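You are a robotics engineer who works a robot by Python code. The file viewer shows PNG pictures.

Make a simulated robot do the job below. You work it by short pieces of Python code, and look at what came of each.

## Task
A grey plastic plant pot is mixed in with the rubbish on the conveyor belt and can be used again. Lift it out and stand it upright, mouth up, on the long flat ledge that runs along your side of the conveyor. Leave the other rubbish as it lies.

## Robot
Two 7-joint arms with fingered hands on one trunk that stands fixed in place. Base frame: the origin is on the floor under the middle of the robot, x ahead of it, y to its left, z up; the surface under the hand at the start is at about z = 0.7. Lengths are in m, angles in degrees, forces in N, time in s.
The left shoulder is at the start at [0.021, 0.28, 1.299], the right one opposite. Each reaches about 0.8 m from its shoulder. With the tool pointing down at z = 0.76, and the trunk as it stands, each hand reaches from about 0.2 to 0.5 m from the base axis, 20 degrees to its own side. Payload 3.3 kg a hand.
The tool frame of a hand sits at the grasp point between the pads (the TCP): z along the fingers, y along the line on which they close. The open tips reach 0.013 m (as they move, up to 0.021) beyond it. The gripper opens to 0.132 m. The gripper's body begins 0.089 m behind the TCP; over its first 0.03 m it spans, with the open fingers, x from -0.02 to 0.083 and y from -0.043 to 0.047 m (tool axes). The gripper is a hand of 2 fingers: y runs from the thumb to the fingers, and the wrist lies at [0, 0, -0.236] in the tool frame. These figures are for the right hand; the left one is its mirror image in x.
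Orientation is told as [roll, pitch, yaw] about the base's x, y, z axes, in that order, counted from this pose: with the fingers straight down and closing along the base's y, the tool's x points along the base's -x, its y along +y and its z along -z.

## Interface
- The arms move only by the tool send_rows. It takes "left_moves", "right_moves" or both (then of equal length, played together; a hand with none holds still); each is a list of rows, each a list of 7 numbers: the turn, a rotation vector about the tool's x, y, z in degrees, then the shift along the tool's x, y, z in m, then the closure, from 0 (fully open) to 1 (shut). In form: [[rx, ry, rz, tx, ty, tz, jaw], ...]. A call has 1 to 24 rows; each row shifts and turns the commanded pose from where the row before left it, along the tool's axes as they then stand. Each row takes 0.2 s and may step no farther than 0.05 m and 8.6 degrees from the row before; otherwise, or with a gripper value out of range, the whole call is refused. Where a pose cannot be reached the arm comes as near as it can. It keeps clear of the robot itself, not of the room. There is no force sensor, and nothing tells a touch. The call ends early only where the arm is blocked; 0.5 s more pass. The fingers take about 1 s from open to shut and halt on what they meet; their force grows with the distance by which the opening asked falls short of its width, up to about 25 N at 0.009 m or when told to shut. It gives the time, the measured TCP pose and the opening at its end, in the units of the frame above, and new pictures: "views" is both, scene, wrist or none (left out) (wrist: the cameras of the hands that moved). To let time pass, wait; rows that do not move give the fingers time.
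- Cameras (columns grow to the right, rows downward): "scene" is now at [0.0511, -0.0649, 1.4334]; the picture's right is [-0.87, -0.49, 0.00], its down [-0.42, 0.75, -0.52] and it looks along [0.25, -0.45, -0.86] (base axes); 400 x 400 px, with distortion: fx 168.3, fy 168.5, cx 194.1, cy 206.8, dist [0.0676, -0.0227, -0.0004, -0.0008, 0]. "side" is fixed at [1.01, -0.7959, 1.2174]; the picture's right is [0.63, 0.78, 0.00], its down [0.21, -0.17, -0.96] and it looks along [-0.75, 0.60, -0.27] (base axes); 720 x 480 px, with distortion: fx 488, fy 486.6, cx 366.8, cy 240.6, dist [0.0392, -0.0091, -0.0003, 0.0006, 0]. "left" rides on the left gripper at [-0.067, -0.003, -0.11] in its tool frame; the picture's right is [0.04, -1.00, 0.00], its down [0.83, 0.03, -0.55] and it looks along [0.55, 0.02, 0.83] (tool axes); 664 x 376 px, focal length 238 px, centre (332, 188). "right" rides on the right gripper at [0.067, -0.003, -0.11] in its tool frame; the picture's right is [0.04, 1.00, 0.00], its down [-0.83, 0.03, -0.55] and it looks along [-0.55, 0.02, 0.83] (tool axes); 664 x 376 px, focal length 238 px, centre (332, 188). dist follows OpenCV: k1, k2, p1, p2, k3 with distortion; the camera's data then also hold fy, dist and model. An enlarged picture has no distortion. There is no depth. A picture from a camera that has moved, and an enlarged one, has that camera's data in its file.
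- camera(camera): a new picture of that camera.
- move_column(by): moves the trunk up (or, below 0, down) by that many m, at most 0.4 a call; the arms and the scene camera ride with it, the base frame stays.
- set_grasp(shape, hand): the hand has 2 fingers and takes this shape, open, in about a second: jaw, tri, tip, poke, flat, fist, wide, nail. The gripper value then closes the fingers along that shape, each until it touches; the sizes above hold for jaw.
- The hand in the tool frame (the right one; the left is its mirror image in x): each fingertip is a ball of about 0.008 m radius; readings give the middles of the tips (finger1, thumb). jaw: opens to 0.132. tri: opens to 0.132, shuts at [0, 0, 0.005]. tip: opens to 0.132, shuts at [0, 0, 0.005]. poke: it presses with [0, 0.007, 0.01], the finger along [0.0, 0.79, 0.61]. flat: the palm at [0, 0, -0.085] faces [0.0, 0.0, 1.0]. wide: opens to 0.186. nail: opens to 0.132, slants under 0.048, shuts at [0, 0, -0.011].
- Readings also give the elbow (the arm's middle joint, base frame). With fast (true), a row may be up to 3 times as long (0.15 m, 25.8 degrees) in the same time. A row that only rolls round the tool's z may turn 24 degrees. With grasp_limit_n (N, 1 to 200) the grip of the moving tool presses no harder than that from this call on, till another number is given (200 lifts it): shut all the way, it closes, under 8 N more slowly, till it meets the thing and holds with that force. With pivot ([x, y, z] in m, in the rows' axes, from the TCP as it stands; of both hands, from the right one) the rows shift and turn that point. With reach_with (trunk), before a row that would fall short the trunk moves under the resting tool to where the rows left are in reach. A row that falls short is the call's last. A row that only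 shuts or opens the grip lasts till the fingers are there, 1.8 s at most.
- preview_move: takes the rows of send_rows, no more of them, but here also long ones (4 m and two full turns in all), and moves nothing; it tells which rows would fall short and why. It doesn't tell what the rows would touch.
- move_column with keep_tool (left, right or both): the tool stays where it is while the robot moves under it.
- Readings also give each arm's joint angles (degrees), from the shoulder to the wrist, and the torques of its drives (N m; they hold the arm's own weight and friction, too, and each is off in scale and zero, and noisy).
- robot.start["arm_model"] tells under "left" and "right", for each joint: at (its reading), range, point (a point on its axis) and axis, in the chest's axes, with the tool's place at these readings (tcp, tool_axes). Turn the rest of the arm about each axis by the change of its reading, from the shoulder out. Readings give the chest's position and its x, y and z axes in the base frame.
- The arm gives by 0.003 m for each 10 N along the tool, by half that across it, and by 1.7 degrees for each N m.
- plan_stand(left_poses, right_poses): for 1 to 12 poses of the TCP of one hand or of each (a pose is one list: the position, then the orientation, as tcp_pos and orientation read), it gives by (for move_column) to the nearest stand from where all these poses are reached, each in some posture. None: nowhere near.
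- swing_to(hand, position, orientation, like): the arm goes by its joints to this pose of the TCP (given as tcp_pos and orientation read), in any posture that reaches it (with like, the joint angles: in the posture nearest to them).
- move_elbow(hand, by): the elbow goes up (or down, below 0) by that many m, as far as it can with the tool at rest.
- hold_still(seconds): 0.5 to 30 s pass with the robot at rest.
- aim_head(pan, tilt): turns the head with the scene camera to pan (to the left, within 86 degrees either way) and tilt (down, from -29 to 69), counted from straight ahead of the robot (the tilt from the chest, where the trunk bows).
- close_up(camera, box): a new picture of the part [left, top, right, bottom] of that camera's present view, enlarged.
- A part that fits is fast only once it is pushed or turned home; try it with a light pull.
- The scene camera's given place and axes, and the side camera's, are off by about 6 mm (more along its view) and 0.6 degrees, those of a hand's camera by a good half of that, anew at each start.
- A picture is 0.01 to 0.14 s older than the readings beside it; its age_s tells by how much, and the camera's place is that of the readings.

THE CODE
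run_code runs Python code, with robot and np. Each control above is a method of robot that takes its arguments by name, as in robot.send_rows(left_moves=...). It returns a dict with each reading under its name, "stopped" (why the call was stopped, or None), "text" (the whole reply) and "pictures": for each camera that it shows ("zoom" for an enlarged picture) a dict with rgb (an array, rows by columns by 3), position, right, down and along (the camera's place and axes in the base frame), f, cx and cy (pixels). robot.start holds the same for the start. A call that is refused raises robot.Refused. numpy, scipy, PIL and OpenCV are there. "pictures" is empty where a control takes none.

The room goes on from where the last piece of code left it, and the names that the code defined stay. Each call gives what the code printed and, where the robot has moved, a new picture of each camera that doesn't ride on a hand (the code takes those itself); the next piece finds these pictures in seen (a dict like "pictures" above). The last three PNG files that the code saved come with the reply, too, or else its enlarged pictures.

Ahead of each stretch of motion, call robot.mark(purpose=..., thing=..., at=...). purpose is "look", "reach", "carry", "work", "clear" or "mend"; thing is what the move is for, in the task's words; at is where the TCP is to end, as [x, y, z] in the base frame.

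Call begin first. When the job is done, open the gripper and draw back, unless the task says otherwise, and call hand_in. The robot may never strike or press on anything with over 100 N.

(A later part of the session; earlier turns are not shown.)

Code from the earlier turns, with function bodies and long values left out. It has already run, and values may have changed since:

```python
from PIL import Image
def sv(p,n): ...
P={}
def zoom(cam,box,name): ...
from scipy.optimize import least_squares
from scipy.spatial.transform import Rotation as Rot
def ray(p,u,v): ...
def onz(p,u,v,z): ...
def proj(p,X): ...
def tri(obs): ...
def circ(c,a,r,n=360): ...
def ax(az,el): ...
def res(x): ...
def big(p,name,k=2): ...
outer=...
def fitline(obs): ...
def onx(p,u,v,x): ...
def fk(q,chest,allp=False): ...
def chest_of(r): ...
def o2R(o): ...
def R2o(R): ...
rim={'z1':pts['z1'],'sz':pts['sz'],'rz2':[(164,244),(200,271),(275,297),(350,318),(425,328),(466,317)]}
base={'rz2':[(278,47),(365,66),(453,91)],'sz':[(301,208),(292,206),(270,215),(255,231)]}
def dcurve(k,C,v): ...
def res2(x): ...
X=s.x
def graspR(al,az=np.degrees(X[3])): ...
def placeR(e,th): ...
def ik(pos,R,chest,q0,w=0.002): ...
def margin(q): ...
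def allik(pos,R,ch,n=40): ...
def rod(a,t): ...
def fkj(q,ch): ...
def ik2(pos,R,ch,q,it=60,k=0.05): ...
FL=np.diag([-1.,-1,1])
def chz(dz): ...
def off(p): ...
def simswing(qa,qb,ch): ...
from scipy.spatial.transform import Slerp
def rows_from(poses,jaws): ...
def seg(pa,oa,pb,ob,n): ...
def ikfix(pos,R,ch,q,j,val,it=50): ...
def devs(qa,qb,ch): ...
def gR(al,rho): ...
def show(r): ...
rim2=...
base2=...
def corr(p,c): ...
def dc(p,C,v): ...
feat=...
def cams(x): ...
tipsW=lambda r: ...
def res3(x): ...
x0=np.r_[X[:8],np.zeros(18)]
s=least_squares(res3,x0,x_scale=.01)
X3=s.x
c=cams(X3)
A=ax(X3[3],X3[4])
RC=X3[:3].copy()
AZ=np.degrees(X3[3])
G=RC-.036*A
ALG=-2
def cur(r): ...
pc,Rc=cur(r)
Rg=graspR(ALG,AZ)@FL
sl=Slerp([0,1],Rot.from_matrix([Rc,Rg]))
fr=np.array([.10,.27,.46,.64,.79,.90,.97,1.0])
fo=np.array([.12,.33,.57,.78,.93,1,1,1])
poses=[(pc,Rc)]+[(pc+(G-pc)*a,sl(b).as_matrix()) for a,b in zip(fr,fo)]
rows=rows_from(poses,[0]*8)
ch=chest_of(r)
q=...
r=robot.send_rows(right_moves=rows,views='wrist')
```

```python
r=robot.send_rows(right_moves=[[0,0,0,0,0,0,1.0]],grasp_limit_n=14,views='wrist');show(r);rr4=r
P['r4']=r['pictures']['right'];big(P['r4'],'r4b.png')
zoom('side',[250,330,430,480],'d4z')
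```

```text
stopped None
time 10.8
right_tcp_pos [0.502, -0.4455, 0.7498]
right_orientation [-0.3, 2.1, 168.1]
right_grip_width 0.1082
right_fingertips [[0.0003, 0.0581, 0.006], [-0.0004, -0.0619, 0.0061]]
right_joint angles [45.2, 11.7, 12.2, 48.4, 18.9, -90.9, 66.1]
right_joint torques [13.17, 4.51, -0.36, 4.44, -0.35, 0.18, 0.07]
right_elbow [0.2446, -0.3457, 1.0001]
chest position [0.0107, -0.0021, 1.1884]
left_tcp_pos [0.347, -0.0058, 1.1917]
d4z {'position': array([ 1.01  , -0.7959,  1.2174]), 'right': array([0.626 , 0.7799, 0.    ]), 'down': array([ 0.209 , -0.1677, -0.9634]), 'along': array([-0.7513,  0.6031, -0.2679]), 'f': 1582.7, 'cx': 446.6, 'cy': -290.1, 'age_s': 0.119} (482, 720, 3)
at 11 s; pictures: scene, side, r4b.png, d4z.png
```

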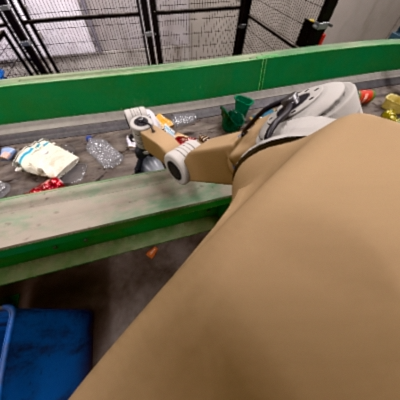

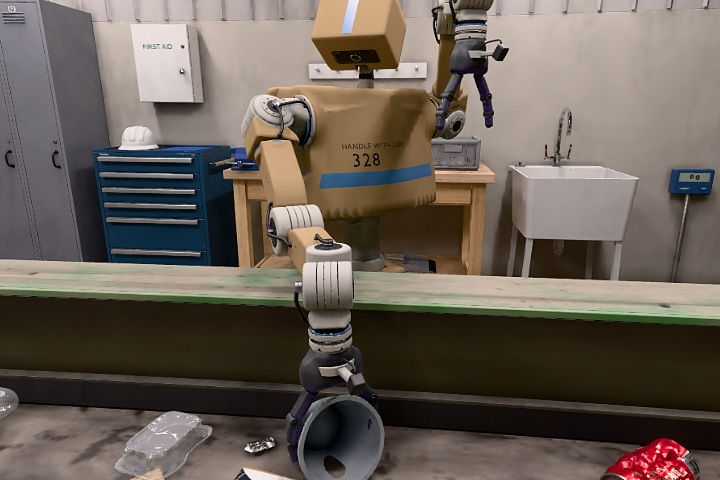

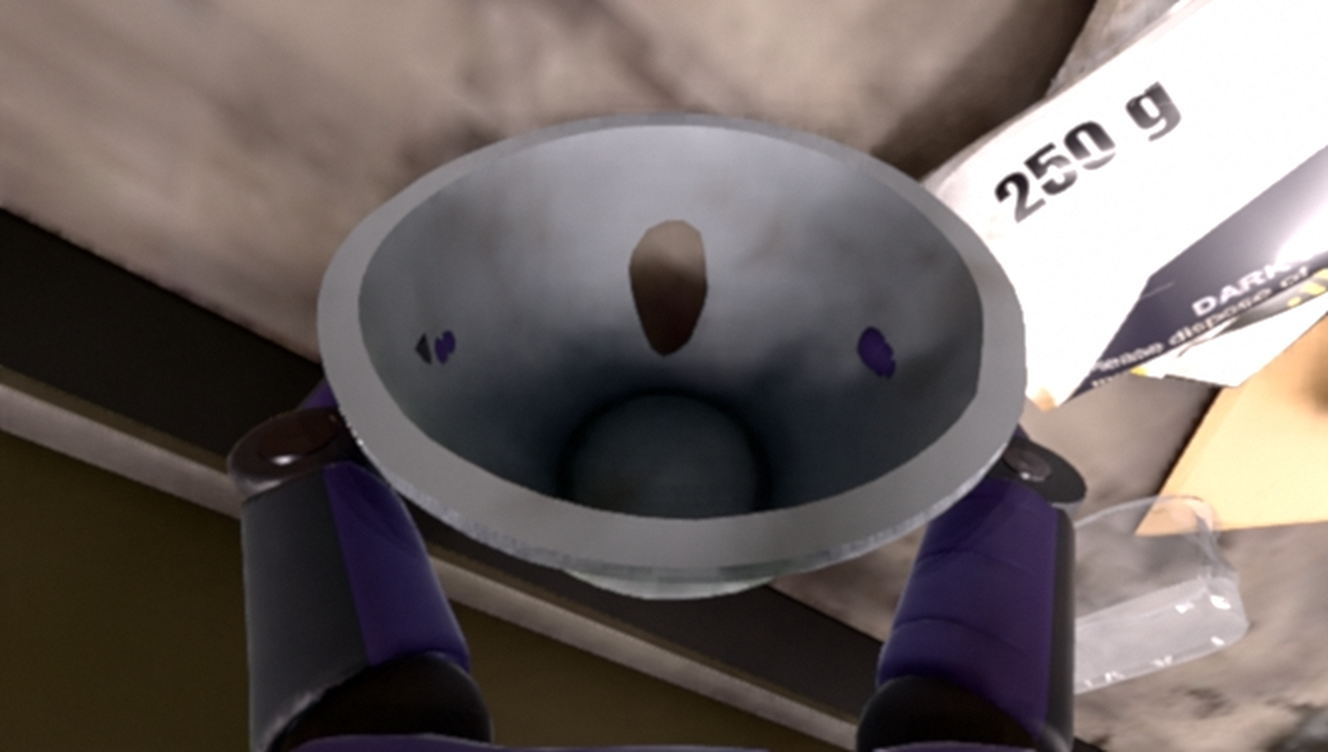

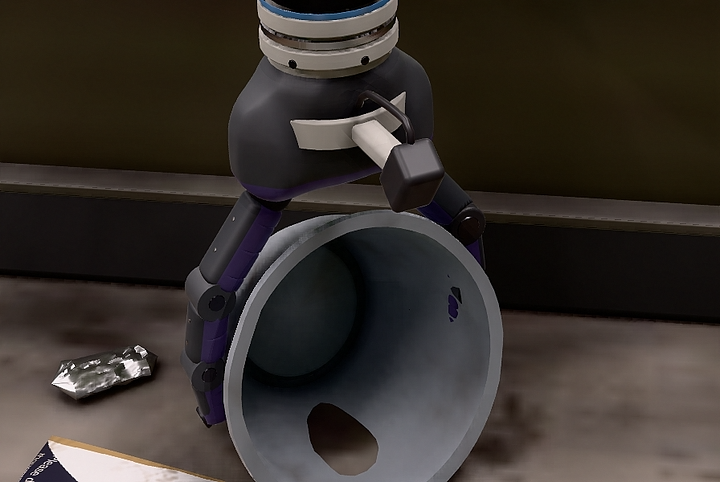

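```python
def crop(p,box,k,name):
    im=Image.fromarray(p['rgb']).crop(box);im.resize((im.width*k,im.height*k),Image.BICUBIC).save(name)
crop(P['r1'],(0,150,330,376),4,'c1.png')
crop(P['r0'],(280,0,560,190),4,'c0.png')
zoom('side',[440,255,600,335],'dl')
```

```text
dl {'position': array([ 1.01  , -0.7959,  1.2174]), 'right': array([0.626 , 0.7799, 0.    ]), 'down': array([ 0.209 , -0.1677, -0.9634]), 'along': array([-0.7513,  0.6031, -0.2679]), 'f': 2222.7, 'cx': -332.6, 'cy': -6.8, 'age_s': 0.119} (482, 720, 3)
at 11 s; pictures: c1.png, c0.png, dl.png
```

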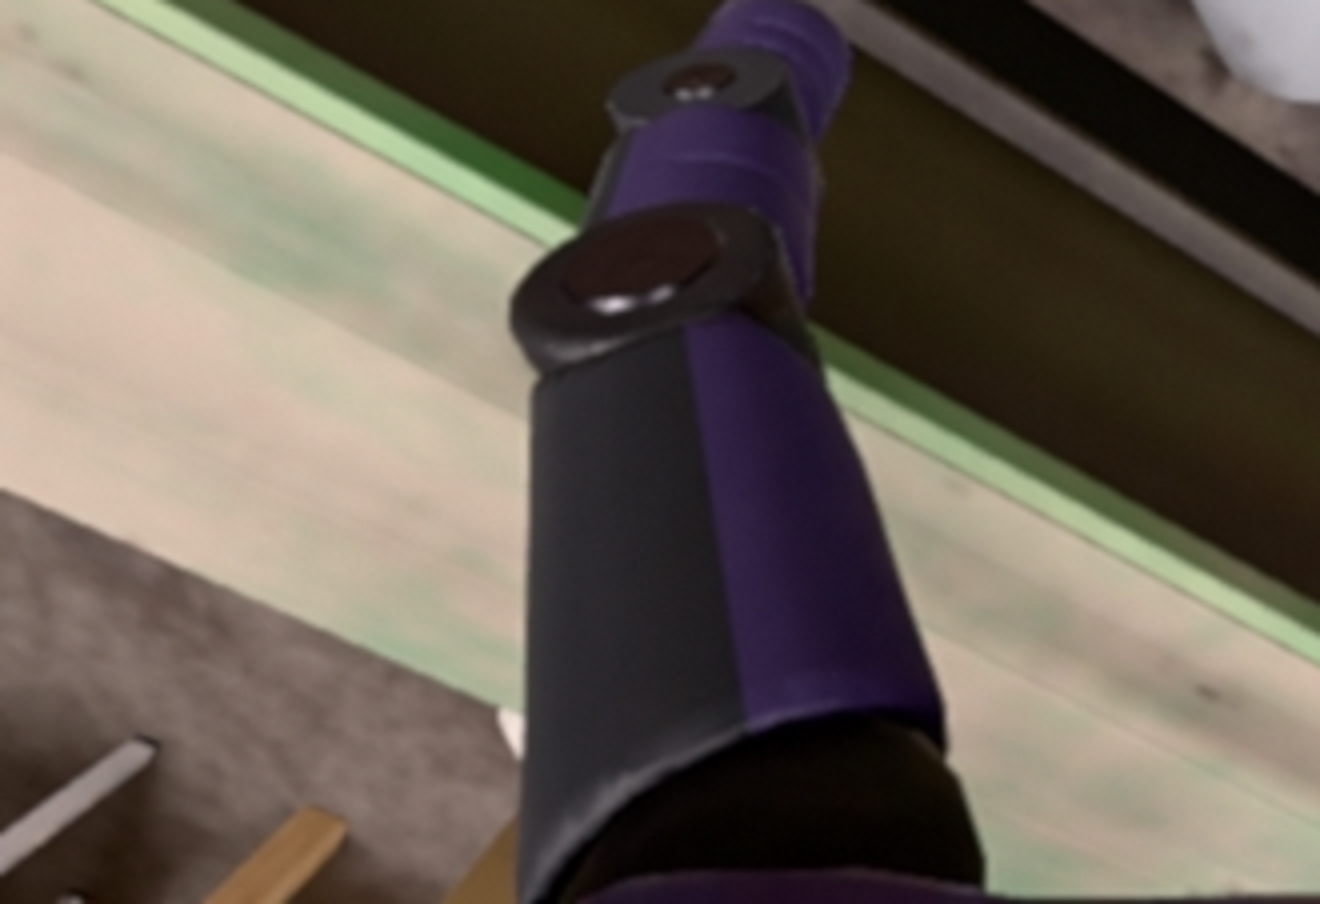

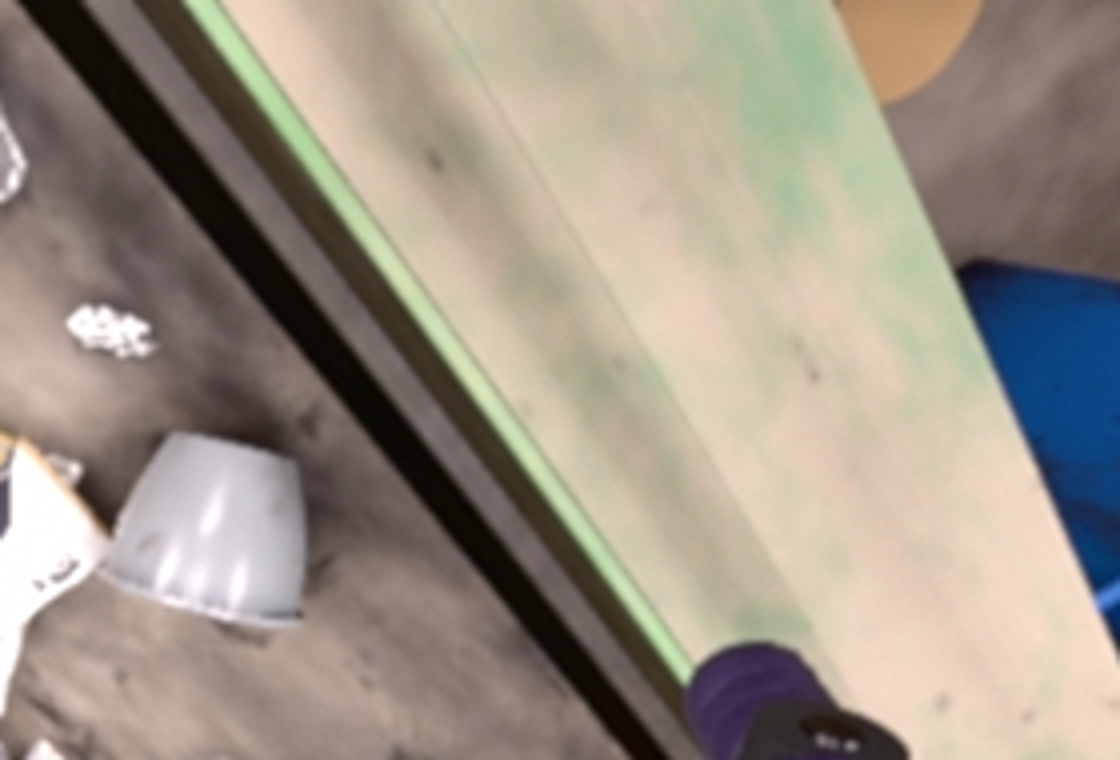

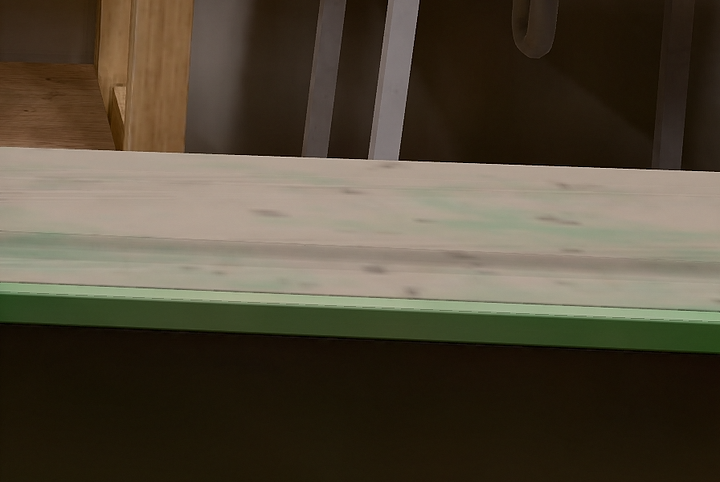

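```python
c=cams(X3);c['dl']=corr(P['dl'],X3[14:20]);c['l0']=P['l0']
f1=lambda u,v:((u+.5)/4-.5,150+(v+.5)/4-.5); f0=lambda u,v:(280+(u+.5)/4-.5,(v+.5)/4-.5)
L={'stripe':{'r1':[f1(93,0),f1(548,247),f1(1319,665)],'r0':[f0(218,0),f0(690,665)],'r2':[(0,578/2),(260/2,698/2)],'dl':[(0,282),(719,311)]},
'edge':{'r1':[f1(150,0),f1(575,228),f1(1319,632)],'r0':[f0(183,0),f0(683,685)],'r2':[(0,556/2),(260/2,678/2)],'dl':[(0,292),(719,323)]},
'outer':{'r1':[f1(0,488),f1(500,708)],'r0':[f0(835,0),f0(1119,660)],'dl':[(0,147),(719,171)],'side0':outer['side0'],'l0':outer['l0'][:2],'scene0':outer['scene0']},
'seam':{'r1':[f1(0,150),f1(520,425),f1(1319,828)],'r0':[f0(435,0),f0(800,605)],'dl':[(0,230),(719,258)]}}
def fitline2(obs):
    def f(x):
        th,of,z=x; t=np.array([np.cos(th),np.sin(th),0]);n=np.array([np.sin(th),-np.cos(th),0]);p0=n*of+[0,0,z];o=[]
        for k,v in obs.items():
            for u,w in v:
                cc,d=ray(c[k],u,w);m=np.cross(d,t);m/=np.linalg.norm(m);o.append(m@(cc-p0))
        return o
    s=least_squares(f,[.8,.4,.9]);print(np.degrees(s.x[0]).round(2),s.x[1:],np.array(f(s.x)));return s.x
for k,v in L.items(): print(k,end=' ');fitline2(v)
print('spot',tri([(c['r1'],*f1(1208,692)),(c['r0'],*f0(434,160))]))
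# pot in hand
def potfit(p,rimpts,basepts,x0):
    def f(x):
        a=ax(x[3],x[4]) if len(x)==5 else None
        return np.r_[dc(p,circ(x[:3],a,X3[5],180),np.array(rimpts)),0.02*(x[3:5]-x0[3:5])]
    s=least_squares(f,x0,x_scale=.01);return s.x,f(s.x)
r4=corr(P['r4'],X3[8:14]);r3=corr(P['r3'],X3[8:14])
rim3=np.array([(324,318),(350,245),(430,172),(550,124),(660,113),(800,127),(920,185),(1000,265),(1038,360),(1010,455),(900,530),(780,560),(670,568),(530,540),(410,485),(345,400)])/2
rim4=np.array([(317,318),(343,245),(425,170),(550,123),(660,113),(800,128),(915,185),(990,255),(1028,350),(1005,445),(900,525),(780,560),(670,568),(530,543),(410,490),(340,405)])/2
for p,rm in ((r3,rim3),(r4,rim4)):
    x,e=potfit(p,rm,None,X3[:5]);print(x,np.degrees(x[3:5]),e.round(4))
```

```text
stripe 44.92 [0.5035 0.8978] [-0.0013 -0.0011 -0.0006 -0.0002  0.0011  0.0024  0.0005 -0.     -0.0006]
edge 45.1 [0.5119 0.897 ] [-0.0018 -0.0008  0.0002 -0.0003  0.0012  0.0018 -0.0001 -0.0001  0.0002]
outer 45.05 [0.3477 0.8975] [-0.0008 -0.0006  0.0008  0.002   0.0006 -0.0001  0.0004 -0.0016 -0.0012
  0.0015  0.0019 -0.0008 -0.0021 -0.0022]
seam 44.46 [0.4499 0.8994] [ 0.0002 -0.0014  0.      0.0002  0.0003  0.001  -0.0001]
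spot (array([ 0.2952, -0.3771,  0.898 ]), [0.000743289647703625, 0.0007432896477036267])
[ 0.5338 -0.4534  0.76   -0.2032  0.3093] [-11.6426  17.7231] [-0.0001  0.0003  0.0005 -0.0002 -0.0002 -0.0012  0.0002  0.0014 -0.0001
 -0.0013  0.0002  0.001   0.0002  0.0003 -0.0012  0.0004  0.0001  0.0004]
[ 0.5337 -0.4522  0.76   -0.2034  0.3132] [-11.6537  17.9457] [-0.0001  0.0002  0.0003  0.     -0.0001 -0.0011  0.0003  0.0007  0.0003
 -0.001   0.0001  0.0006  0.0002  0.0003 -0.001   0.0004  0.0001  0.0005]
at 11 s; pictures: none, as the robot has not moved
```

```python
ZL=0.8975
pg,Rg4=cur(r)
aw=ax(np.radians(-11.7),np.radians(17.2));RCw=np.array([.534,-.4525,.760]);H=0.0917
a_t=Rg4.T@aw;b_t=Rg4.T@(RCw-H*aw-pg);print(a_t,b_t)
def place_pose(s_,th,of=0.415,a_t=None,b_t=None):
    R=placeR(15,th)@FL;v=R@a_t;axx=np.cross(v,[0,0,1]);R=Rot.from_rotvec(axx/np.linalg.norm(axx)*np.arcsin(np.linalg.norm(axx))).as_matrix()@R
    B=np.array([(s_+of)/np.sqrt(2),(s_-of)/np.sqrt(2),ZL]);return B-R@b_t,R
for dz in (0.0,0.06):
  for s_ in (.15,.2,.25,.3):
    for th in (5,15,25):
        p,R=place_pose(s_,th,a_t=a_t,b_t=b_t);q,e1,e2,ps=ik2(p,R,chz(dz),[0,17,-10,110,0,-30,95])
        pb=p-0.10*np.array([np.cos(np.radians(th)),np.sin(np.radians(th)),-.15]);q2,e3,e4,ps2=ik2(pb,R,chz(dz),q)
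        print(dz,s_,th,p.round(3),q.round(0),round(margin(q)),ps[3].round(2),'| back',q2.round(0),round(margin(q2)),ps2[5].round(2))
```

```text
[ 0.9655 -0.0047 -0.2605] [-0.0554  0.0006  0.0149]
0.0 0.15 5 [ 0.4   -0.187  0.955] [-17.  18. -41. 119.  39. -20.  88.] 25 [-0.04 -0.35  1.02] | back [-30.  27. -54. 132.  54.  -8.  82.] 12 [ 0.07 -0.22  1.03]
0.0 0.15 15 [ 0.399 -0.187  0.955] [-21.  22. -28. 121.  18. -19.  98.] 23 [-0.05 -0.38  1.03] | back [-27.  44. -54. 133.  49. -10.  96.] 11 [ 0.08 -0.27  1.03]
0.0 0.15 25 [ 0.399 -0.187  0.955] [-22.  23. -13. 120.  -7. -16. 106.] 24 [-0.06 -0.39  1.04] | back [-42.  43. -19. 131.  14.  -5. 109.] 13 [ 0.1  -0.33  1.03]
0.0 0.2 5 [ 0.435 -0.152  0.955] [ -8.  12. -44. 112.  42. -22.  87.] 32 [-0.   -0.32  1.01] | back [-24.  18. -53. 127.  52. -13.  77.] 17 [ 0.11 -0.18  1.03]
0.0 0.2 15 [ 0.435 -0.152  0.955] [-11.  17. -34. 115.  21. -23.  95.] 29 [-0.01 -0.35  1.02] | back [-21.  34. -51. 130.  43. -17.  92.] 14 [ 0.12 -0.24  1.03]
0.0 0.2 25 [ 0.435 -0.152  0.955] [-13.  18. -20. 115.  -5. -20. 103.] 29 [-0.02 -0.36  1.02] | back [-30.  38. -26. 129.  13. -14. 106.] 15 [ 0.14 -0.29  1.03]
0.0 0.25 5 [ 0.47  -0.116  0.955] [  0.   7. -48. 103.  45. -24.  88.] 30 [ 0.04 -0.29  1.01] | back [-17.   9. -53. 120.  51. -17.  75.] 24 [ 0.14 -0.15  1.03]
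0.0 0.25 15 [ 0.47  -0.116  0.955] [ -2.  13. -39. 107.  24. -24.  95.] 36 [ 0.03 -0.33  1.01] | back [-14.  25. -51. 125.  40. -22.  89.] 19 [ 0.15 -0.2   1.03]
0.0 0.25 25 [ 0.47  -0.116  0.955] [ -4.  14. -26. 107.  -0. -22. 101.] 37 [ 0.02 -0.34  1.01] | back [-20.  30. -30. 125.  11. -20. 104.] 19 [ 0.17 -0.26  1.03]
0.0 0.3 5 [ 0.506 -0.081  0.955] [ 10.   2. -53.  91.  47. -25.  92.] 25 [ 0.09 -0.27  1.01] | back [ -9.   3. -54. 111.  53. -19.  75.] 26 [ 0.18 -0.11  1.03]
0.0 0.3 15 [ 0.506 -0.081  0.955] [  7.   8. -45.  97.  27. -25.  97.] 31 [ 0.07 -0.3   1.01] | back [ -7.  17. -52. 118.  40. -25.  88.] 26 [ 0.19 -0.17  1.03]
0.0 0.3 25 [ 0.505 -0.081  0.955] [  5.  10. -32.  99.   4. -23. 101.] 33 [ 0.07 -0.32  1.01] | back [-11.  23. -34. 120.  11. -24. 101.] 24 [ 0.21 -0.22  1.03]
0.06 0.15 5 [ 0.4   -0.187  0.955] [-18.  15. -38. 105.  34.  -9.  95.] 38 [-0.05 -0.34  1.08] | back [-29.  25. -52. 116.  51.  -2.  93.] 28 [ 0.07 -0.22  1.03]
0.06 0.15 15 [ 0.399 -0.187  0.955] [-20.  19. -27. 107.  14.  -7.  99.] 37 [-0.05 -0.36  1.09] | back [-28.  38. -49. 118.  42.  -2. 103.] 26 [ 0.08 -0.27  1.03]
0.06 0.15 25 [ 0.399 -0.187  0.955] [-21.  20. -15. 106.  -6.  -4. 102.] 38 [-0.05 -0.37  1.09] | back [-39.  35. -18. 117.   8.   4. 107.] 27 [ 0.1  -0.33  1.03]
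0.06 0.2 5 [ 0.435 -0.152  0.955] [ -9.  10. -42.  98.  37. -11.  94.] 33 [-0.01 -0.31  1.07] | back [-23.  17. -51. 112.  49.  -6.  89.] 32 [ 0.11 -0.18  1.03]
0.06 0.2 15 [ 0.435 -0.152  0.955] [-12.  14. -32. 101.  17. -10.  97.] 37 [-0.02 -0.34  1.07] | back [-23.  30. -47. 115.  37.  -7.  99.] 29 [ 0.12 -0.24  1.03]
0.06 0.2 25 [ 0.435 -0.152  0.955] [-12.  16. -21. 101.  -3.  -8. 100.] 39 [-0.01 -0.35  1.08] | back [-29.  31. -24. 115.   8.  -3. 104.] 29 [ 0.14 -0.29  1.03]
0.06 0.25 5 [ 0.47  -0.116  0.955] [ -1.   5. -46.  89.  40. -13.  96.] 28 [ 0.04 -0.28  1.07] | back [-16.  10. -52. 106.  48.  -9.  87.] 33 [ 0.14 -0.15  1.03]
0.06 0.25 15 [ 0.47  -0.116  0.955] [ -3.  10. -37.  93.  21. -12.  98.] 33 [ 0.03 -0.31  1.07] | back [-16.  22. -47. 111.  34. -11.  96.] 33 [ 0.15 -0.2   1.03]
0.06 0.25 25 [ 0.47  -0.116  0.955] [ -4.  12. -27.  94.   0. -10.  99.] 35 [ 0.03 -0.33  1.07] | back [-20.  25. -29. 112.   8.  -8. 102.] 32 [ 0.17 -0.26  1.03]
0.06 0.3 5 [ 0.506 -0.081  0.955] [  8.  -1. -50.  77.  42. -13. 100.] 22 [ 0.08 -0.25  1.07] | back [ -8.   4. -54.  98.  49. -11.  88.] 27 [ 0.18 -0.11  1.03]
0.06 0.3 15 [ 0.506 -0.081  0.955] [  6.   5. -42.  83.  24. -12. 100.] 28 [ 0.07 -0.29  1.07] | back [ -9.  15. -49. 104.  35. -14.  95.] 38 [ 0.19 -0.17  1.03]
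0.06 0.3 25 [ 0.505 -0.081  0.955] [  5.   8. -32.  85.   4. -10. 100.] 31 [ 0.07 -0.31  1.07] | back [-12.  20. -33. 106.   9. -12. 101.] 38 [ 0.21 -0.22  1.03]
at 11 s; pictures: none, as the robot has not moved
```

```python
pp,Rp=place_pose(.25,25,a_t=a_t,b_t=b_t)
robot.mark(purpose='carry',thing='grey plastic plant pot',at=[float(v) for v in pp])
r=robot.move_column(by=0.16);show(r);rr5=r
P['r5']=robot.camera(camera='right')['pictures']['right'];big(P['r5'],'r5b.png')
u,v=proj(P['side0'],np.array(r['right_tcp_pos']))[0];zoom('side',[int(u-90),int(v-75),int(u+90),int(v+75)],'d5z')
```

```text
stopped None
time 13.2
right_tcp_pos [0.5028, -0.4472, 0.9063]
right_orientation [-0.1, 1.8, 168.2]
right_grip_width 0.1007
right_fingertips [[0.0001, 0.0567, 0.0061], [-0.0001, -0.0578, 0.0045]]
right_joint angles [49.0, 10.6, 12.1, 39.1, 32.0, -86.2, 54.0]
right_joint torques [12.84, 4.56, -1.1, 4.82, -0.17, 0.04, 0.01]
right_elbow [0.2546, -0.3393, 1.1811]
chest position [0.005, -0.0017, 1.3488]
left_tcp_pos [0.3479, -0.0056, 1.35]
d5z {'position': array([ 1.01  , -0.7959,  1.2174]), 'right': array([0.626 , 0.7799, 0.    ]), 'down': array([ 0.209 , -0.1677, -0.9634]), 'along': array([-0.7513,  0.6031, -0.2679]), 'f': 1572.4, 'cx': 468.5, 'cy': -72.4, 'age_s': 0.126} (482, 720, 3)
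at 13 s; pictures: scene, side, r5b.png, d5z.png
```

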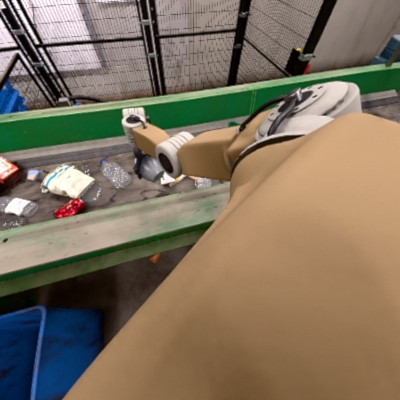

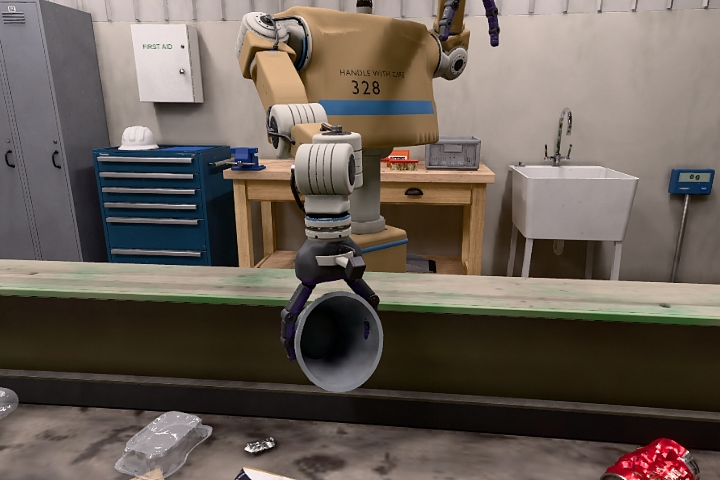

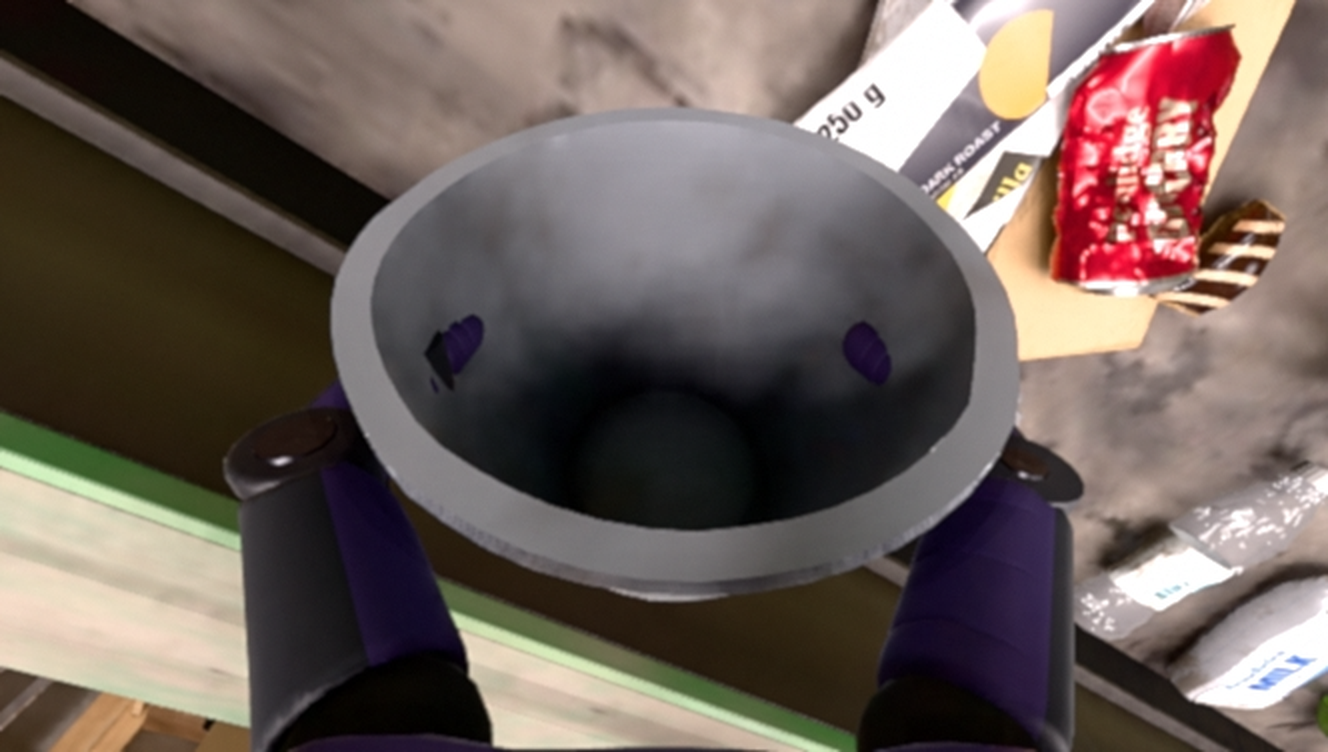

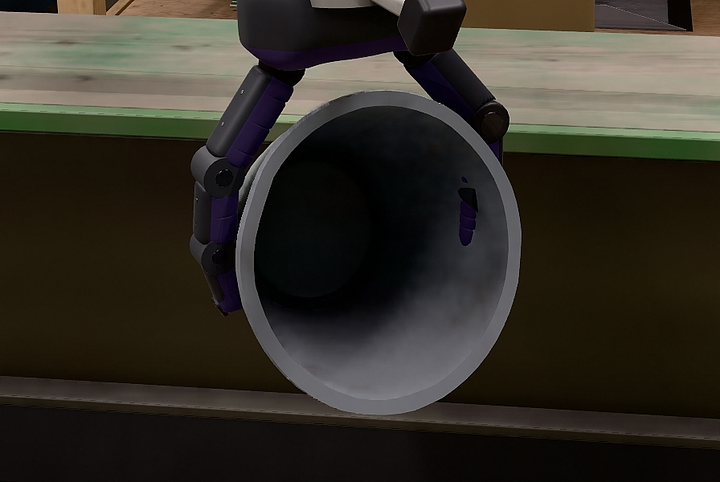

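```python
r5=corr(P['r5'],X3[8:14]);d5=corr(P['d5z'],X3[14:20])
rim5=np.array([(331,315),(352,240),(430,165),(550,117),(660,107),(790,122),(900,172),(985,255),(1019,360),(1000,452),(900,540),(780,576),(670,584),(530,555),(410,497),(345,395)])/2
rim5d=np.array([(378,91),(440,103),(495,155),(521,240),(505,320),(455,388),(385,414),(320,402),(262,345),(241,260),(252,190),(300,122)])
pc,Rc=cur(r)
def f(x):
    a=ax(x[3],x[4]);C=circ(x[:3],a,X3[5],180)
    return np.r_[dc(r5,C,rim5),0.7*dc(d5,C+x[5:8],rim5d),0.3*x[5:8]]
s=least_squares(f,np.r_[RCw+[0,0,.157],X3[3:5],0,0,0],x_scale=.01);print(s.x,np.degrees(s.x[3:5]),f(s.x).round(4))
x,e=potfit(r5,rim5,None,np.r_[RCw+[0,0,.157],X3[3:5]]);print(x,np.degrees(x[3:5]))
aw=ax(s.x[3],s.x[4]);a_t=Rc.T@aw;b_t=Rc.T@(s.x[:3]-H*aw-pc);print(a_t,b_t,np.degrees(np.arcsin(-a_t[2])))
```

```text
[ 0.5326 -0.4525  0.9175 -0.1949  0.3601 -0.0058  0.005  -0.0024] [-11.1666  20.6314] [ 0.0003 -0.001  -0.0008 -0.0004  0.0001 -0.0004  0.0003  0.0009  0.0007
 -0.0012 -0.0009  0.0003  0.0002  0.0008 -0.0009  0.0011  0.0001  0.0003
  0.0015  0.0019  0.0018  0.0003  0.0001  0.0001  0.0013  0.0022  0.0013
  0.0003 -0.0017  0.0015 -0.0007]
[ 0.5326 -0.4531  0.9176 -0.213   0.3597] [-12.2036  20.6112]
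[ 0.9464 -0.0109 -0.3228] [-0.0562  0.0001  0.0193] 18.830416714965438
at 13 s; pictures: none, as the robot has not moved
```

```python
pp,Rp=place_pose(.25,25,a_t=a_t,b_t=b_t);print(pp,R2o(Rp))
def potpts(p,R):
    a=R@a_t;b=p+R@b_t
    return np.vstack([circ(b+a*h,a,rr,36) for h,rr in ((0,.0375),(.025,.048),(.05,.056),(.07,.06),(.0917,.067))])
def ledge_clear(Q):
    o=off(Q);do=np.maximum(np.maximum(.348-o,o-.512),0);dz=np.maximum(Q[:,2]-ZL,0);return np.hypot(do,dz).min()
pe=pp+[0,0,.015]
N=18;t=np.linspace(0,1,N+1);sm=t*t*(3-2*t);sm=.75*sm+.25*t
c1=pc+[0,0.03,.15];c2=pe+[0.0,-0.05,.07]
B=lambda u:(1-u)**3*pc+3*u*(1-u)**2*c1+3*u*u*(1-u)*c2+u**3*pe
sl=Slerp([0,1],Rot.from_matrix([Rc,Rp]))
so=np.clip(t/0.9,0,1);so=.7*so*so*(3-2*so)+.3*so
poses=[(B(u),sl(w).as_matrix()) for u,w in zip(sm,so)]
rows=rows_from(poses,[1.0]*N)
q=np.array(r['right_joint angles']);ch=chest_of(r)
for (p,R),rw in zip(poses[1:],rows):
    q,e1,e2,ps=ik2(p,R,ch,q,it=20,k=0.02);print(p.round(3),'step',round(np.linalg.norm(rw[3:6]),3),round(np.linalg.norm(rw[:3]),1),'clear',round(ledge_clear(potpts(p,R)),3),q.round(0),ps[3].round(2))
print(robot.preview_move(right_moves=rows)['text'])
```

```text
[ 0.4703 -0.1173  0.9569] [  -1.9358   71.1584 -156.853 ]
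[ 0.503 -0.445  0.915] step 0.009 2.0 clear 0.089 [ 48.  10.  13.  42.  34. -87.  51.] [ 0.25 -0.34  1.18]
[ 0.503 -0.441  0.929] step 0.014 3.1 clear 0.088 [ 45.  10.  12.  51.  38. -91.  46.] [ 0.24 -0.33  1.16]
[ 0.502 -0.433  0.945] step 0.018 4.0 clear 0.086 [ 41.   9.  11.  62.  41. -95.  43.] [ 0.23 -0.33  1.15]
[ 0.501 -0.42   0.963] step 0.022 4.8 clear 0.083 [ 37.   8.  11.  72.  42. -98.  41.] [ 0.21 -0.33  1.13]
[ 0.499 -0.403  0.98 ] step 0.025 5.4 clear 0.08 [  33.    6.   11.   83.   42. -100.   41.] [ 0.2  -0.32  1.12]
[ 0.497 -0.38   0.996] step 0.027 5.9 clear 0.076 [  29.    3.   12.   92.   41. -101.   39.] [ 0.18 -0.3   1.11]
[ 0.494 -0.353  1.008] step 0.03 6.2 clear 0.07 [ 25.  -1.  13. 100.  41. -99.  37.] [ 0.17 -0.28  1.1 ]
[ 0.49  -0.322  1.017] step 0.032 6.4 clear 0.065 [ 22.  -8.  14. 107.  42. -96.  31.] [ 0.15 -0.25  1.09]
[ 0.487 -0.29   1.022] step 0.033 6.4 clear 0.06 [ 20. -17.  16. 112.  46. -91.  20.] [ 0.14 -0.2   1.09]
[ 0.483 -0.257  1.023] step 0.033 6.3 clear 0.057 [ 23. -23.  23. 115.  61. -86.  -7.] [ 0.15 -0.18  1.11]
[ 0.479 -0.225  1.02 ] step 0.032 6.0 clear 0.054 [ 31. -23.  33. 117.  84. -84. -47.] [ 0.18 -0.18  1.13]
[ 0.476 -0.196  1.015] step 0.029 5.5 clear 0.051 [ 33. -23.  39. 122.  84. -85. -60.] [ 0.19 -0.18  1.13]
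[ 0.474 -0.172  1.008] step 0.026 5.0 clear 0.046 [ 33. -23.  42. 126.  84. -87. -71.] [ 0.19 -0.18  1.13]
[ 0.472 -0.152  0.999] step 0.022 4.2 clear 0.039 [ 34. -23.  46. 128.  84. -90. -80.] [ 0.19 -0.18  1.13]
[ 0.471 -0.137  0.991] step 0.017 3.3 clear 0.032 [ 34. -23.  50. 128.  84. -93. -86.] [ 0.19 -0.19  1.13]
[ 0.471 -0.127  0.983] step 0.013 2.3 clear 0.026 [ 35. -23.  54. 130.  84. -96. -91.] [ 0.19 -0.19  1.13]
[ 0.47  -0.121  0.976] step 0.009 0.3 clear 0.019 [ 34. -23.  54. 131.  84. -95. -92.] [ 0.19 -0.19  1.13]
[ 0.47  -0.117  0.972] step 0.005 0.0 clear 0.015 [ 34. -23.  55. 132.  84. -95. -93.] [ 0.19 -0.19  1.13]
right hand would fall short: row 10, 11, 12, 13, 14, 15, 16, 17, 18 (row 10: the arm would meet the robot's body; short by 0.023 m and 4.0 degrees; another posture of the arm reaches the last pose; with reach_with the robot looks for a place from which the rows are in reach)
right fingertips at the last pose, as now bent (base frame): [[0.498, -0.166, 0.972], [0.449, -0.063, 0.973]]
at 13 s; pictures: scene, side
```

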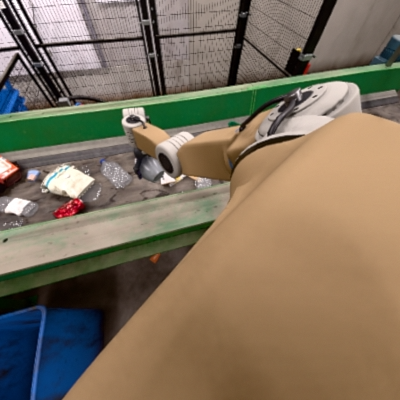

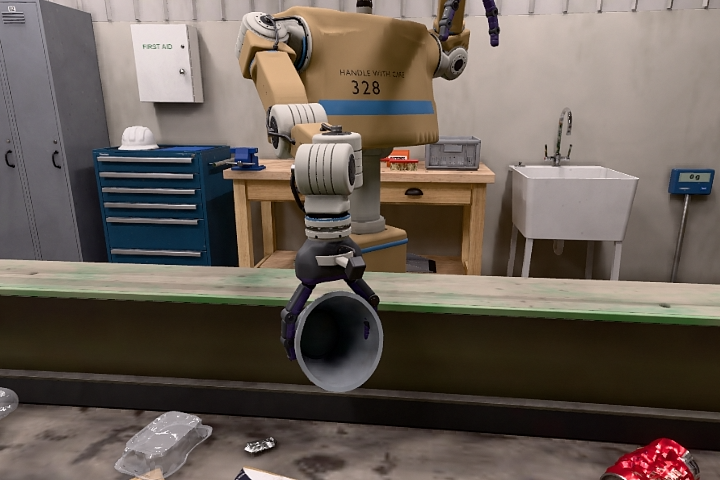

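```python
oc=R2o(Rc);op=R2o(Rp);op2=op.copy();op2[2]+=360
def ss(t,a,b,m=.75):
    u=np.clip((t-a)/(b-a),0,1);return m*u*u*(3-2*u)+(1-m)*u
def carry(N,pit_end,y0,zb,yaw0):
    t=np.linspace(0,1,N+1);wp=ss(t,0,pit_end);wy=ss(t,y0,.95);wyaw=ss(t,yaw0,.9)
    poses=[]
    for i in range(N+1):
        p=pc+(pe-pc)*wy[i];p[2]=pc[2]+(zb-pc[2])*ss(t[i],0,.55)+(pe[2]-zb)*ss(t[i],.62,1)
        o=np.array([oc[0]+(op2[0]-oc[0])*wp[i],oc[1]+(op2[1]-oc[1])*wp[i],oc[2]+(op2[2]-oc[2])*wyaw[i]]);poses.append((p,o2R(o)))
    return poses
def check(poses,verbose=True):
    rows=rows_from(poses,[1.0]*(len(poses)-1));q=np.array(r['right_joint angles']);ch=chest_of(r)
    for (p,R),rw in zip(poses[1:],rows):
        q,e1,e2,ps=ik2(p,R,ch,q,it=20,k=0.02)
        if verbose:print(p.round(3),'step',round(np.linalg.norm(rw[3:6]),3),round(np.linalg.norm(rw[:3]),1),'clear',round(ledge_clear(potpts(p,R)),3),q.round(0),ps[3].round(2),ps[5].round(2))
    print(robot.preview_move(right_moves=rows)['text']);return rows
poses=carry(20,.62,.2,1.005,.2);rows=check(poses)
```

```text
[ 0.503 -0.447  0.91 ] step 0.004 2.4 clear 0.09 [ 48.  10.  13.  42.  34. -85.  52.] [ 0.25 -0.34  1.18] [ 0.49 -0.44  1.15]
[ 0.503 -0.447  0.917] step 0.007 4.1 clear 0.091 [ 43.   9.  14.  52.  38. -87.  47.] [ 0.24 -0.33  1.16] [ 0.47 -0.44  1.15]
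[ 0.503 -0.447  0.927] step 0.009 5.4 clear 0.092 [ 38.   7.  15.  63.  41. -87.  44.] [ 0.22 -0.32  1.14] [ 0.45 -0.44  1.16]
[ 0.503 -0.447  0.938] step 0.011 6.5 clear 0.095 [ 33.   4.  18.  74.  41. -85.  42.] [ 0.2  -0.31  1.12] [ 0.42 -0.43  1.16]
[ 0.502 -0.439  0.949] step 0.015 7.3 clear 0.092 [ 28.  -1.  22.  85.  39. -82.  38.] [ 0.18 -0.29  1.1 ] [ 0.39 -0.42  1.16]
[ 0.501 -0.424  0.962] step 0.019 7.8 clear 0.086 [ 25.  -9.  30.  95.  32. -78.  35.] [ 0.17 -0.25  1.1 ] [ 0.37 -0.41  1.16]
[ 0.499 -0.405  0.974] step 0.023 8.0 clear 0.079 [ 25. -20.  43. 103.  15. -73.  34.] [ 0.16 -0.2   1.1 ] [ 0.34 -0.39  1.15]
[ 0.496 -0.382  0.985] step 0.026 7.9 clear 0.07 [ 23. -23.  55. 108. -22. -69.  55.] [ 0.14 -0.19  1.1 ] [ 0.31 -0.39  1.14]
[ 0.494 -0.356  0.994] step 0.028 7.5 clear 0.061 [ 14. -22.  51. 109. -44. -59.  79.] [ 0.11 -0.19  1.08] [ 0.3  -0.36  1.12]
[ 0.491 -0.327  1.001] step 0.029 6.8 clear 0.053 [  4. -15.  38. 110. -43. -47.  90.] [ 0.06 -0.22  1.07] [ 0.28 -0.34  1.11]
[ 0.488 -0.297  1.005] step 0.03 5.8 clear 0.049 [ -3.  -9.  27. 111. -37. -38.  94.] [ 0.03 -0.24  1.06] [ 0.27 -0.33  1.1 ]
[ 0.485 -0.267  1.005] step 0.03 4.7 clear 0.048 [ -7.  -5.  18. 110. -32. -31.  95.] [ 0.01 -0.26  1.06] [ 0.27 -0.31  1.08]
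[ 0.482 -0.237  1.004] step 0.03 3.4 clear 0.047 [ -9.  -2.  11. 110. -28. -29.  96.] [ 0.   -0.28  1.06] [ 0.27 -0.29  1.08]
[ 0.479 -0.209  1.   ] step 0.029 3.1 clear 0.044 [ -9.   1.   5. 110. -24. -28.  97.] [ 0.   -0.29  1.06] [ 0.27 -0.28  1.08]
[ 0.477 -0.183  0.995] step 0.027 2.7 clear 0.039 [ -9.   3.  -1. 109. -21. -27.  97.] [ 0.   -0.29  1.06] [ 0.27 -0.26  1.07]
[ 0.474 -0.16   0.99 ] step 0.024 2.3 clear 0.033 [ -8.   4.  -6. 107. -18. -26.  96.] [ 0.01 -0.3   1.06] [ 0.27 -0.25  1.07]
[ 0.473 -0.14   0.984] step 0.02 1.7 clear 0.027 [ -8.   5. -10. 105. -16. -25.  96.] [ 0.01 -0.3   1.06] [ 0.27 -0.23  1.06]
[ 0.471 -0.126  0.978] step 0.015 1.0 clear 0.021 [ -7.   5. -13. 104. -13. -24.  96.] [ 0.01 -0.3   1.06] [ 0.27 -0.22  1.05]
[ 0.47  -0.117  0.974] step 0.01 0.0 clear 0.017 [ -7.   6. -16. 103. -10. -23.  95.] [ 0.01 -0.3   1.06] [ 0.27 -0.21  1.05]
[ 0.47  -0.117  0.972] step 0.002 0.0 clear 0.015 [ -6.   7. -18. 102.  -9. -22.  96.] [ 0.02 -0.31  1.06] [ 0.27 -0.21  1.05]
every row is in reach
right fingertips at the last pose, as now bent (base frame): [[0.498, -0.167, 0.972], [0.448, -0.063, 0.973]]
at 13 s; pictures: scene, side
```

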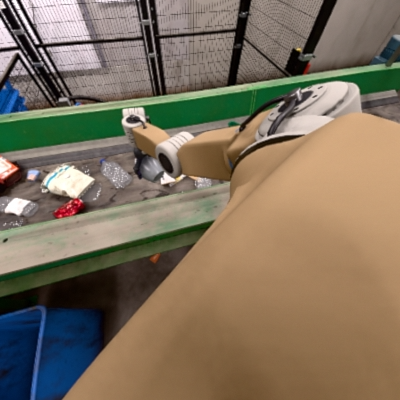

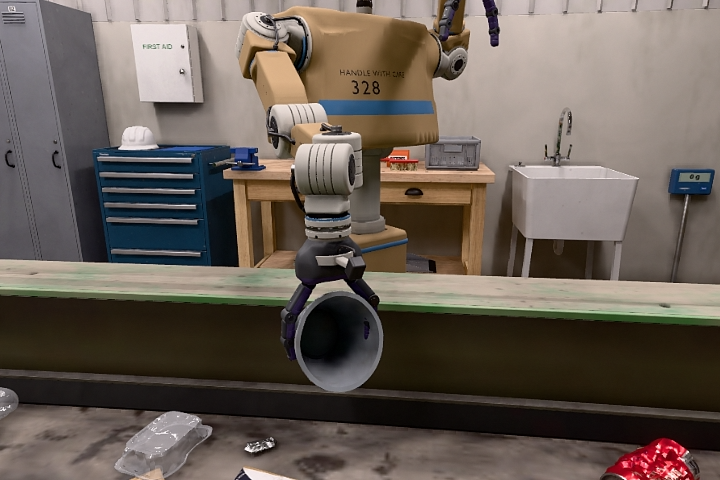

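```python
qa=np.array(r['right_joint angles']);ch=chest_of(r)
qa,e1,e2,_=ik2(pc,Rc,ch,qa,it=20,k=0)
qb,e1,e2,_=ik2(pe,Rp,ch,[-4,12,-27,94,0,-12,99]);print(qa.round(0),qb.round(0))
N=20;t=np.linspace(0,1,N+1)
def jpath(bump):
    poses=[]
    for u in ss(t,0,1):
        p,R,ps,J=fkj(qa+(qb-qa)*u+bump*4*u*(1-u),ch);poses.append((p,R))
    return poses
poses=jpath(np.array([0,0,0,14,0,0,0.]));poses[0]=(pc,Rc)
rows=check(poses)
print([R2o(R).round(0).tolist() for p,R in poses[::2]])
```

```text
[ 51.  11.  13.  35.  30. -84.  55.] [ -3.  14. -27. 102.  -1. -22. 102.]
[ 0.509 -0.454  0.909] step 0.01 2.7 clear 0.1 [ 50.  11.  13.  36.  31. -82.  54.] [ 0.26 -0.34  1.19] [ 0.49 -0.45  1.14]
[ 0.519 -0.464  0.915] step 0.015 4.1 clear 0.115 [ 50.  10.  12.  38.  33. -79.  53.] [ 0.26 -0.34  1.18] [ 0.49 -0.44  1.15]
[ 0.532 -0.475  0.923] step 0.018 5.2 clear 0.132 [ 48.  10.  12.  42.  34. -76.  52.] [ 0.25 -0.34  1.18] [ 0.49 -0.44  1.15]
[ 0.547 -0.484  0.934] step 0.02 6.1 clear 0.151 [ 46.   9.  11.  47.  35. -73.  51.] [ 0.25 -0.33  1.17] [ 0.49 -0.43  1.16]
[ 0.562 -0.489  0.947] step 0.021 6.6 clear 0.169 [ 44.   8.  10.  52.  35. -69.  50.] [ 0.24 -0.33  1.16] [ 0.48 -0.42  1.16]
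[ 0.577 -0.488  0.963] step 0.021 7.0 clear 0.184 [ 41.   7.  10.  58.  34. -65.  50.] [ 0.23 -0.32  1.15] [ 0.47 -0.41  1.16]
[ 0.59  -0.479  0.979] step 0.023 7.1 clear 0.193 [ 37.   6.   9.  65.  32. -61.  51.] [ 0.22 -0.31  1.14] [ 0.46 -0.4   1.16]
[ 0.601 -0.462  0.993] step 0.025 7.0 clear 0.196 [ 33.   4.   8.  71.  29. -57.  53.] [ 0.2  -0.3   1.12] [ 0.45 -0.38  1.16]
[ 0.608 -0.437  1.005] step 0.028 6.8 clear 0.192 [ 29.   3.   7.  77.  24. -53.  56.] [ 0.19 -0.3   1.11] [ 0.44 -0.36  1.15]
[ 0.61  -0.406  1.014] step 0.032 6.6 clear 0.179 [ 25.   2.   5.  82.  19. -50.  60.] [ 0.17 -0.29  1.1 ] [ 0.43 -0.34  1.15]
[ 0.608 -0.37   1.018] step 0.036 6.3 clear 0.158 [ 20.   2.   3.  87.  13. -46.  65.] [ 0.15 -0.29  1.09] [ 0.41 -0.32  1.14]
[ 0.6   -0.332  1.019] step 0.039 6.0 clear 0.131 [ 16.   2.  -0.  91.   8. -43.  71.] [ 0.13 -0.29  1.08] [ 0.39 -0.3   1.12]
[ 0.588 -0.293  1.016] step 0.041 5.8 clear 0.099 [ 11.   3.  -4.  94.   4. -40.  76.] [ 0.11 -0.29  1.07] [ 0.37 -0.28  1.11]
[ 0.571 -0.256  1.01 ] step 0.041 5.5 clear 0.066 [  8.   5.  -7.  97.   1. -36.  81.] [ 0.09 -0.3   1.07] [ 0.35 -0.27  1.1 ]
[ 0.552 -0.221  1.003] step 0.04 5.2 clear 0.041 [  4.   6. -10.  99.  -1. -33.  86.] [ 0.07 -0.3   1.06] [ 0.33 -0.25  1.09]
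[ 0.532 -0.19   0.995] step 0.038 4.8 clear 0.034 [  1.   7. -13. 100.  -3. -30.  90.] [ 0.05 -0.31  1.06] [ 0.32 -0.24  1.08]
[ 0.512 -0.164  0.988] step 0.034 4.2 clear 0.027 [ -1.   8. -16. 101.  -4. -27.  93.] [ 0.04 -0.31  1.06] [ 0.3  -0.23  1.07]
[ 0.494 -0.143  0.981] step 0.028 3.6 clear 0.022 [ -3.   9. -18. 102.  -5. -25.  95.] [ 0.03 -0.31  1.06] [ 0.29 -0.22  1.06]
[ 0.48  -0.127  0.975] step 0.022 2.8 clear 0.018 [ -4.   9. -20. 102.  -6. -23.  97.] [ 0.02 -0.32  1.06] [ 0.28 -0.22  1.05]
[ 0.47  -0.117  0.972] step 0.014 1.8 clear 0.015 [ -5.  10. -21. 102.  -6. -22.  99.] [ 0.02 -0.32  1.06] [ 0.27 -0.21  1.05]
every row is in reach
right fingertips at the last pose, as now bent (base frame): [[0.498, -0.166, 0.972], [0.448, -0.062, 0.973]]
[[-0.0, 2.0, 168.0], [4.0, 7.0, 169.0], [10.0, 17.0, 171.0], [17.0, 28.0, 176.0], [24.0, 40.0, -174.0], [30.0, 50.0, -162.0], [33.0, 58.0, -150.0], [31.0, 64.0, -144.0], [21.0, 68.0, -144.0], [8.0, 71.0, -151.0], [-2.0, 71.0, -157.0]]
at 13 s; pictures: scene, side
```

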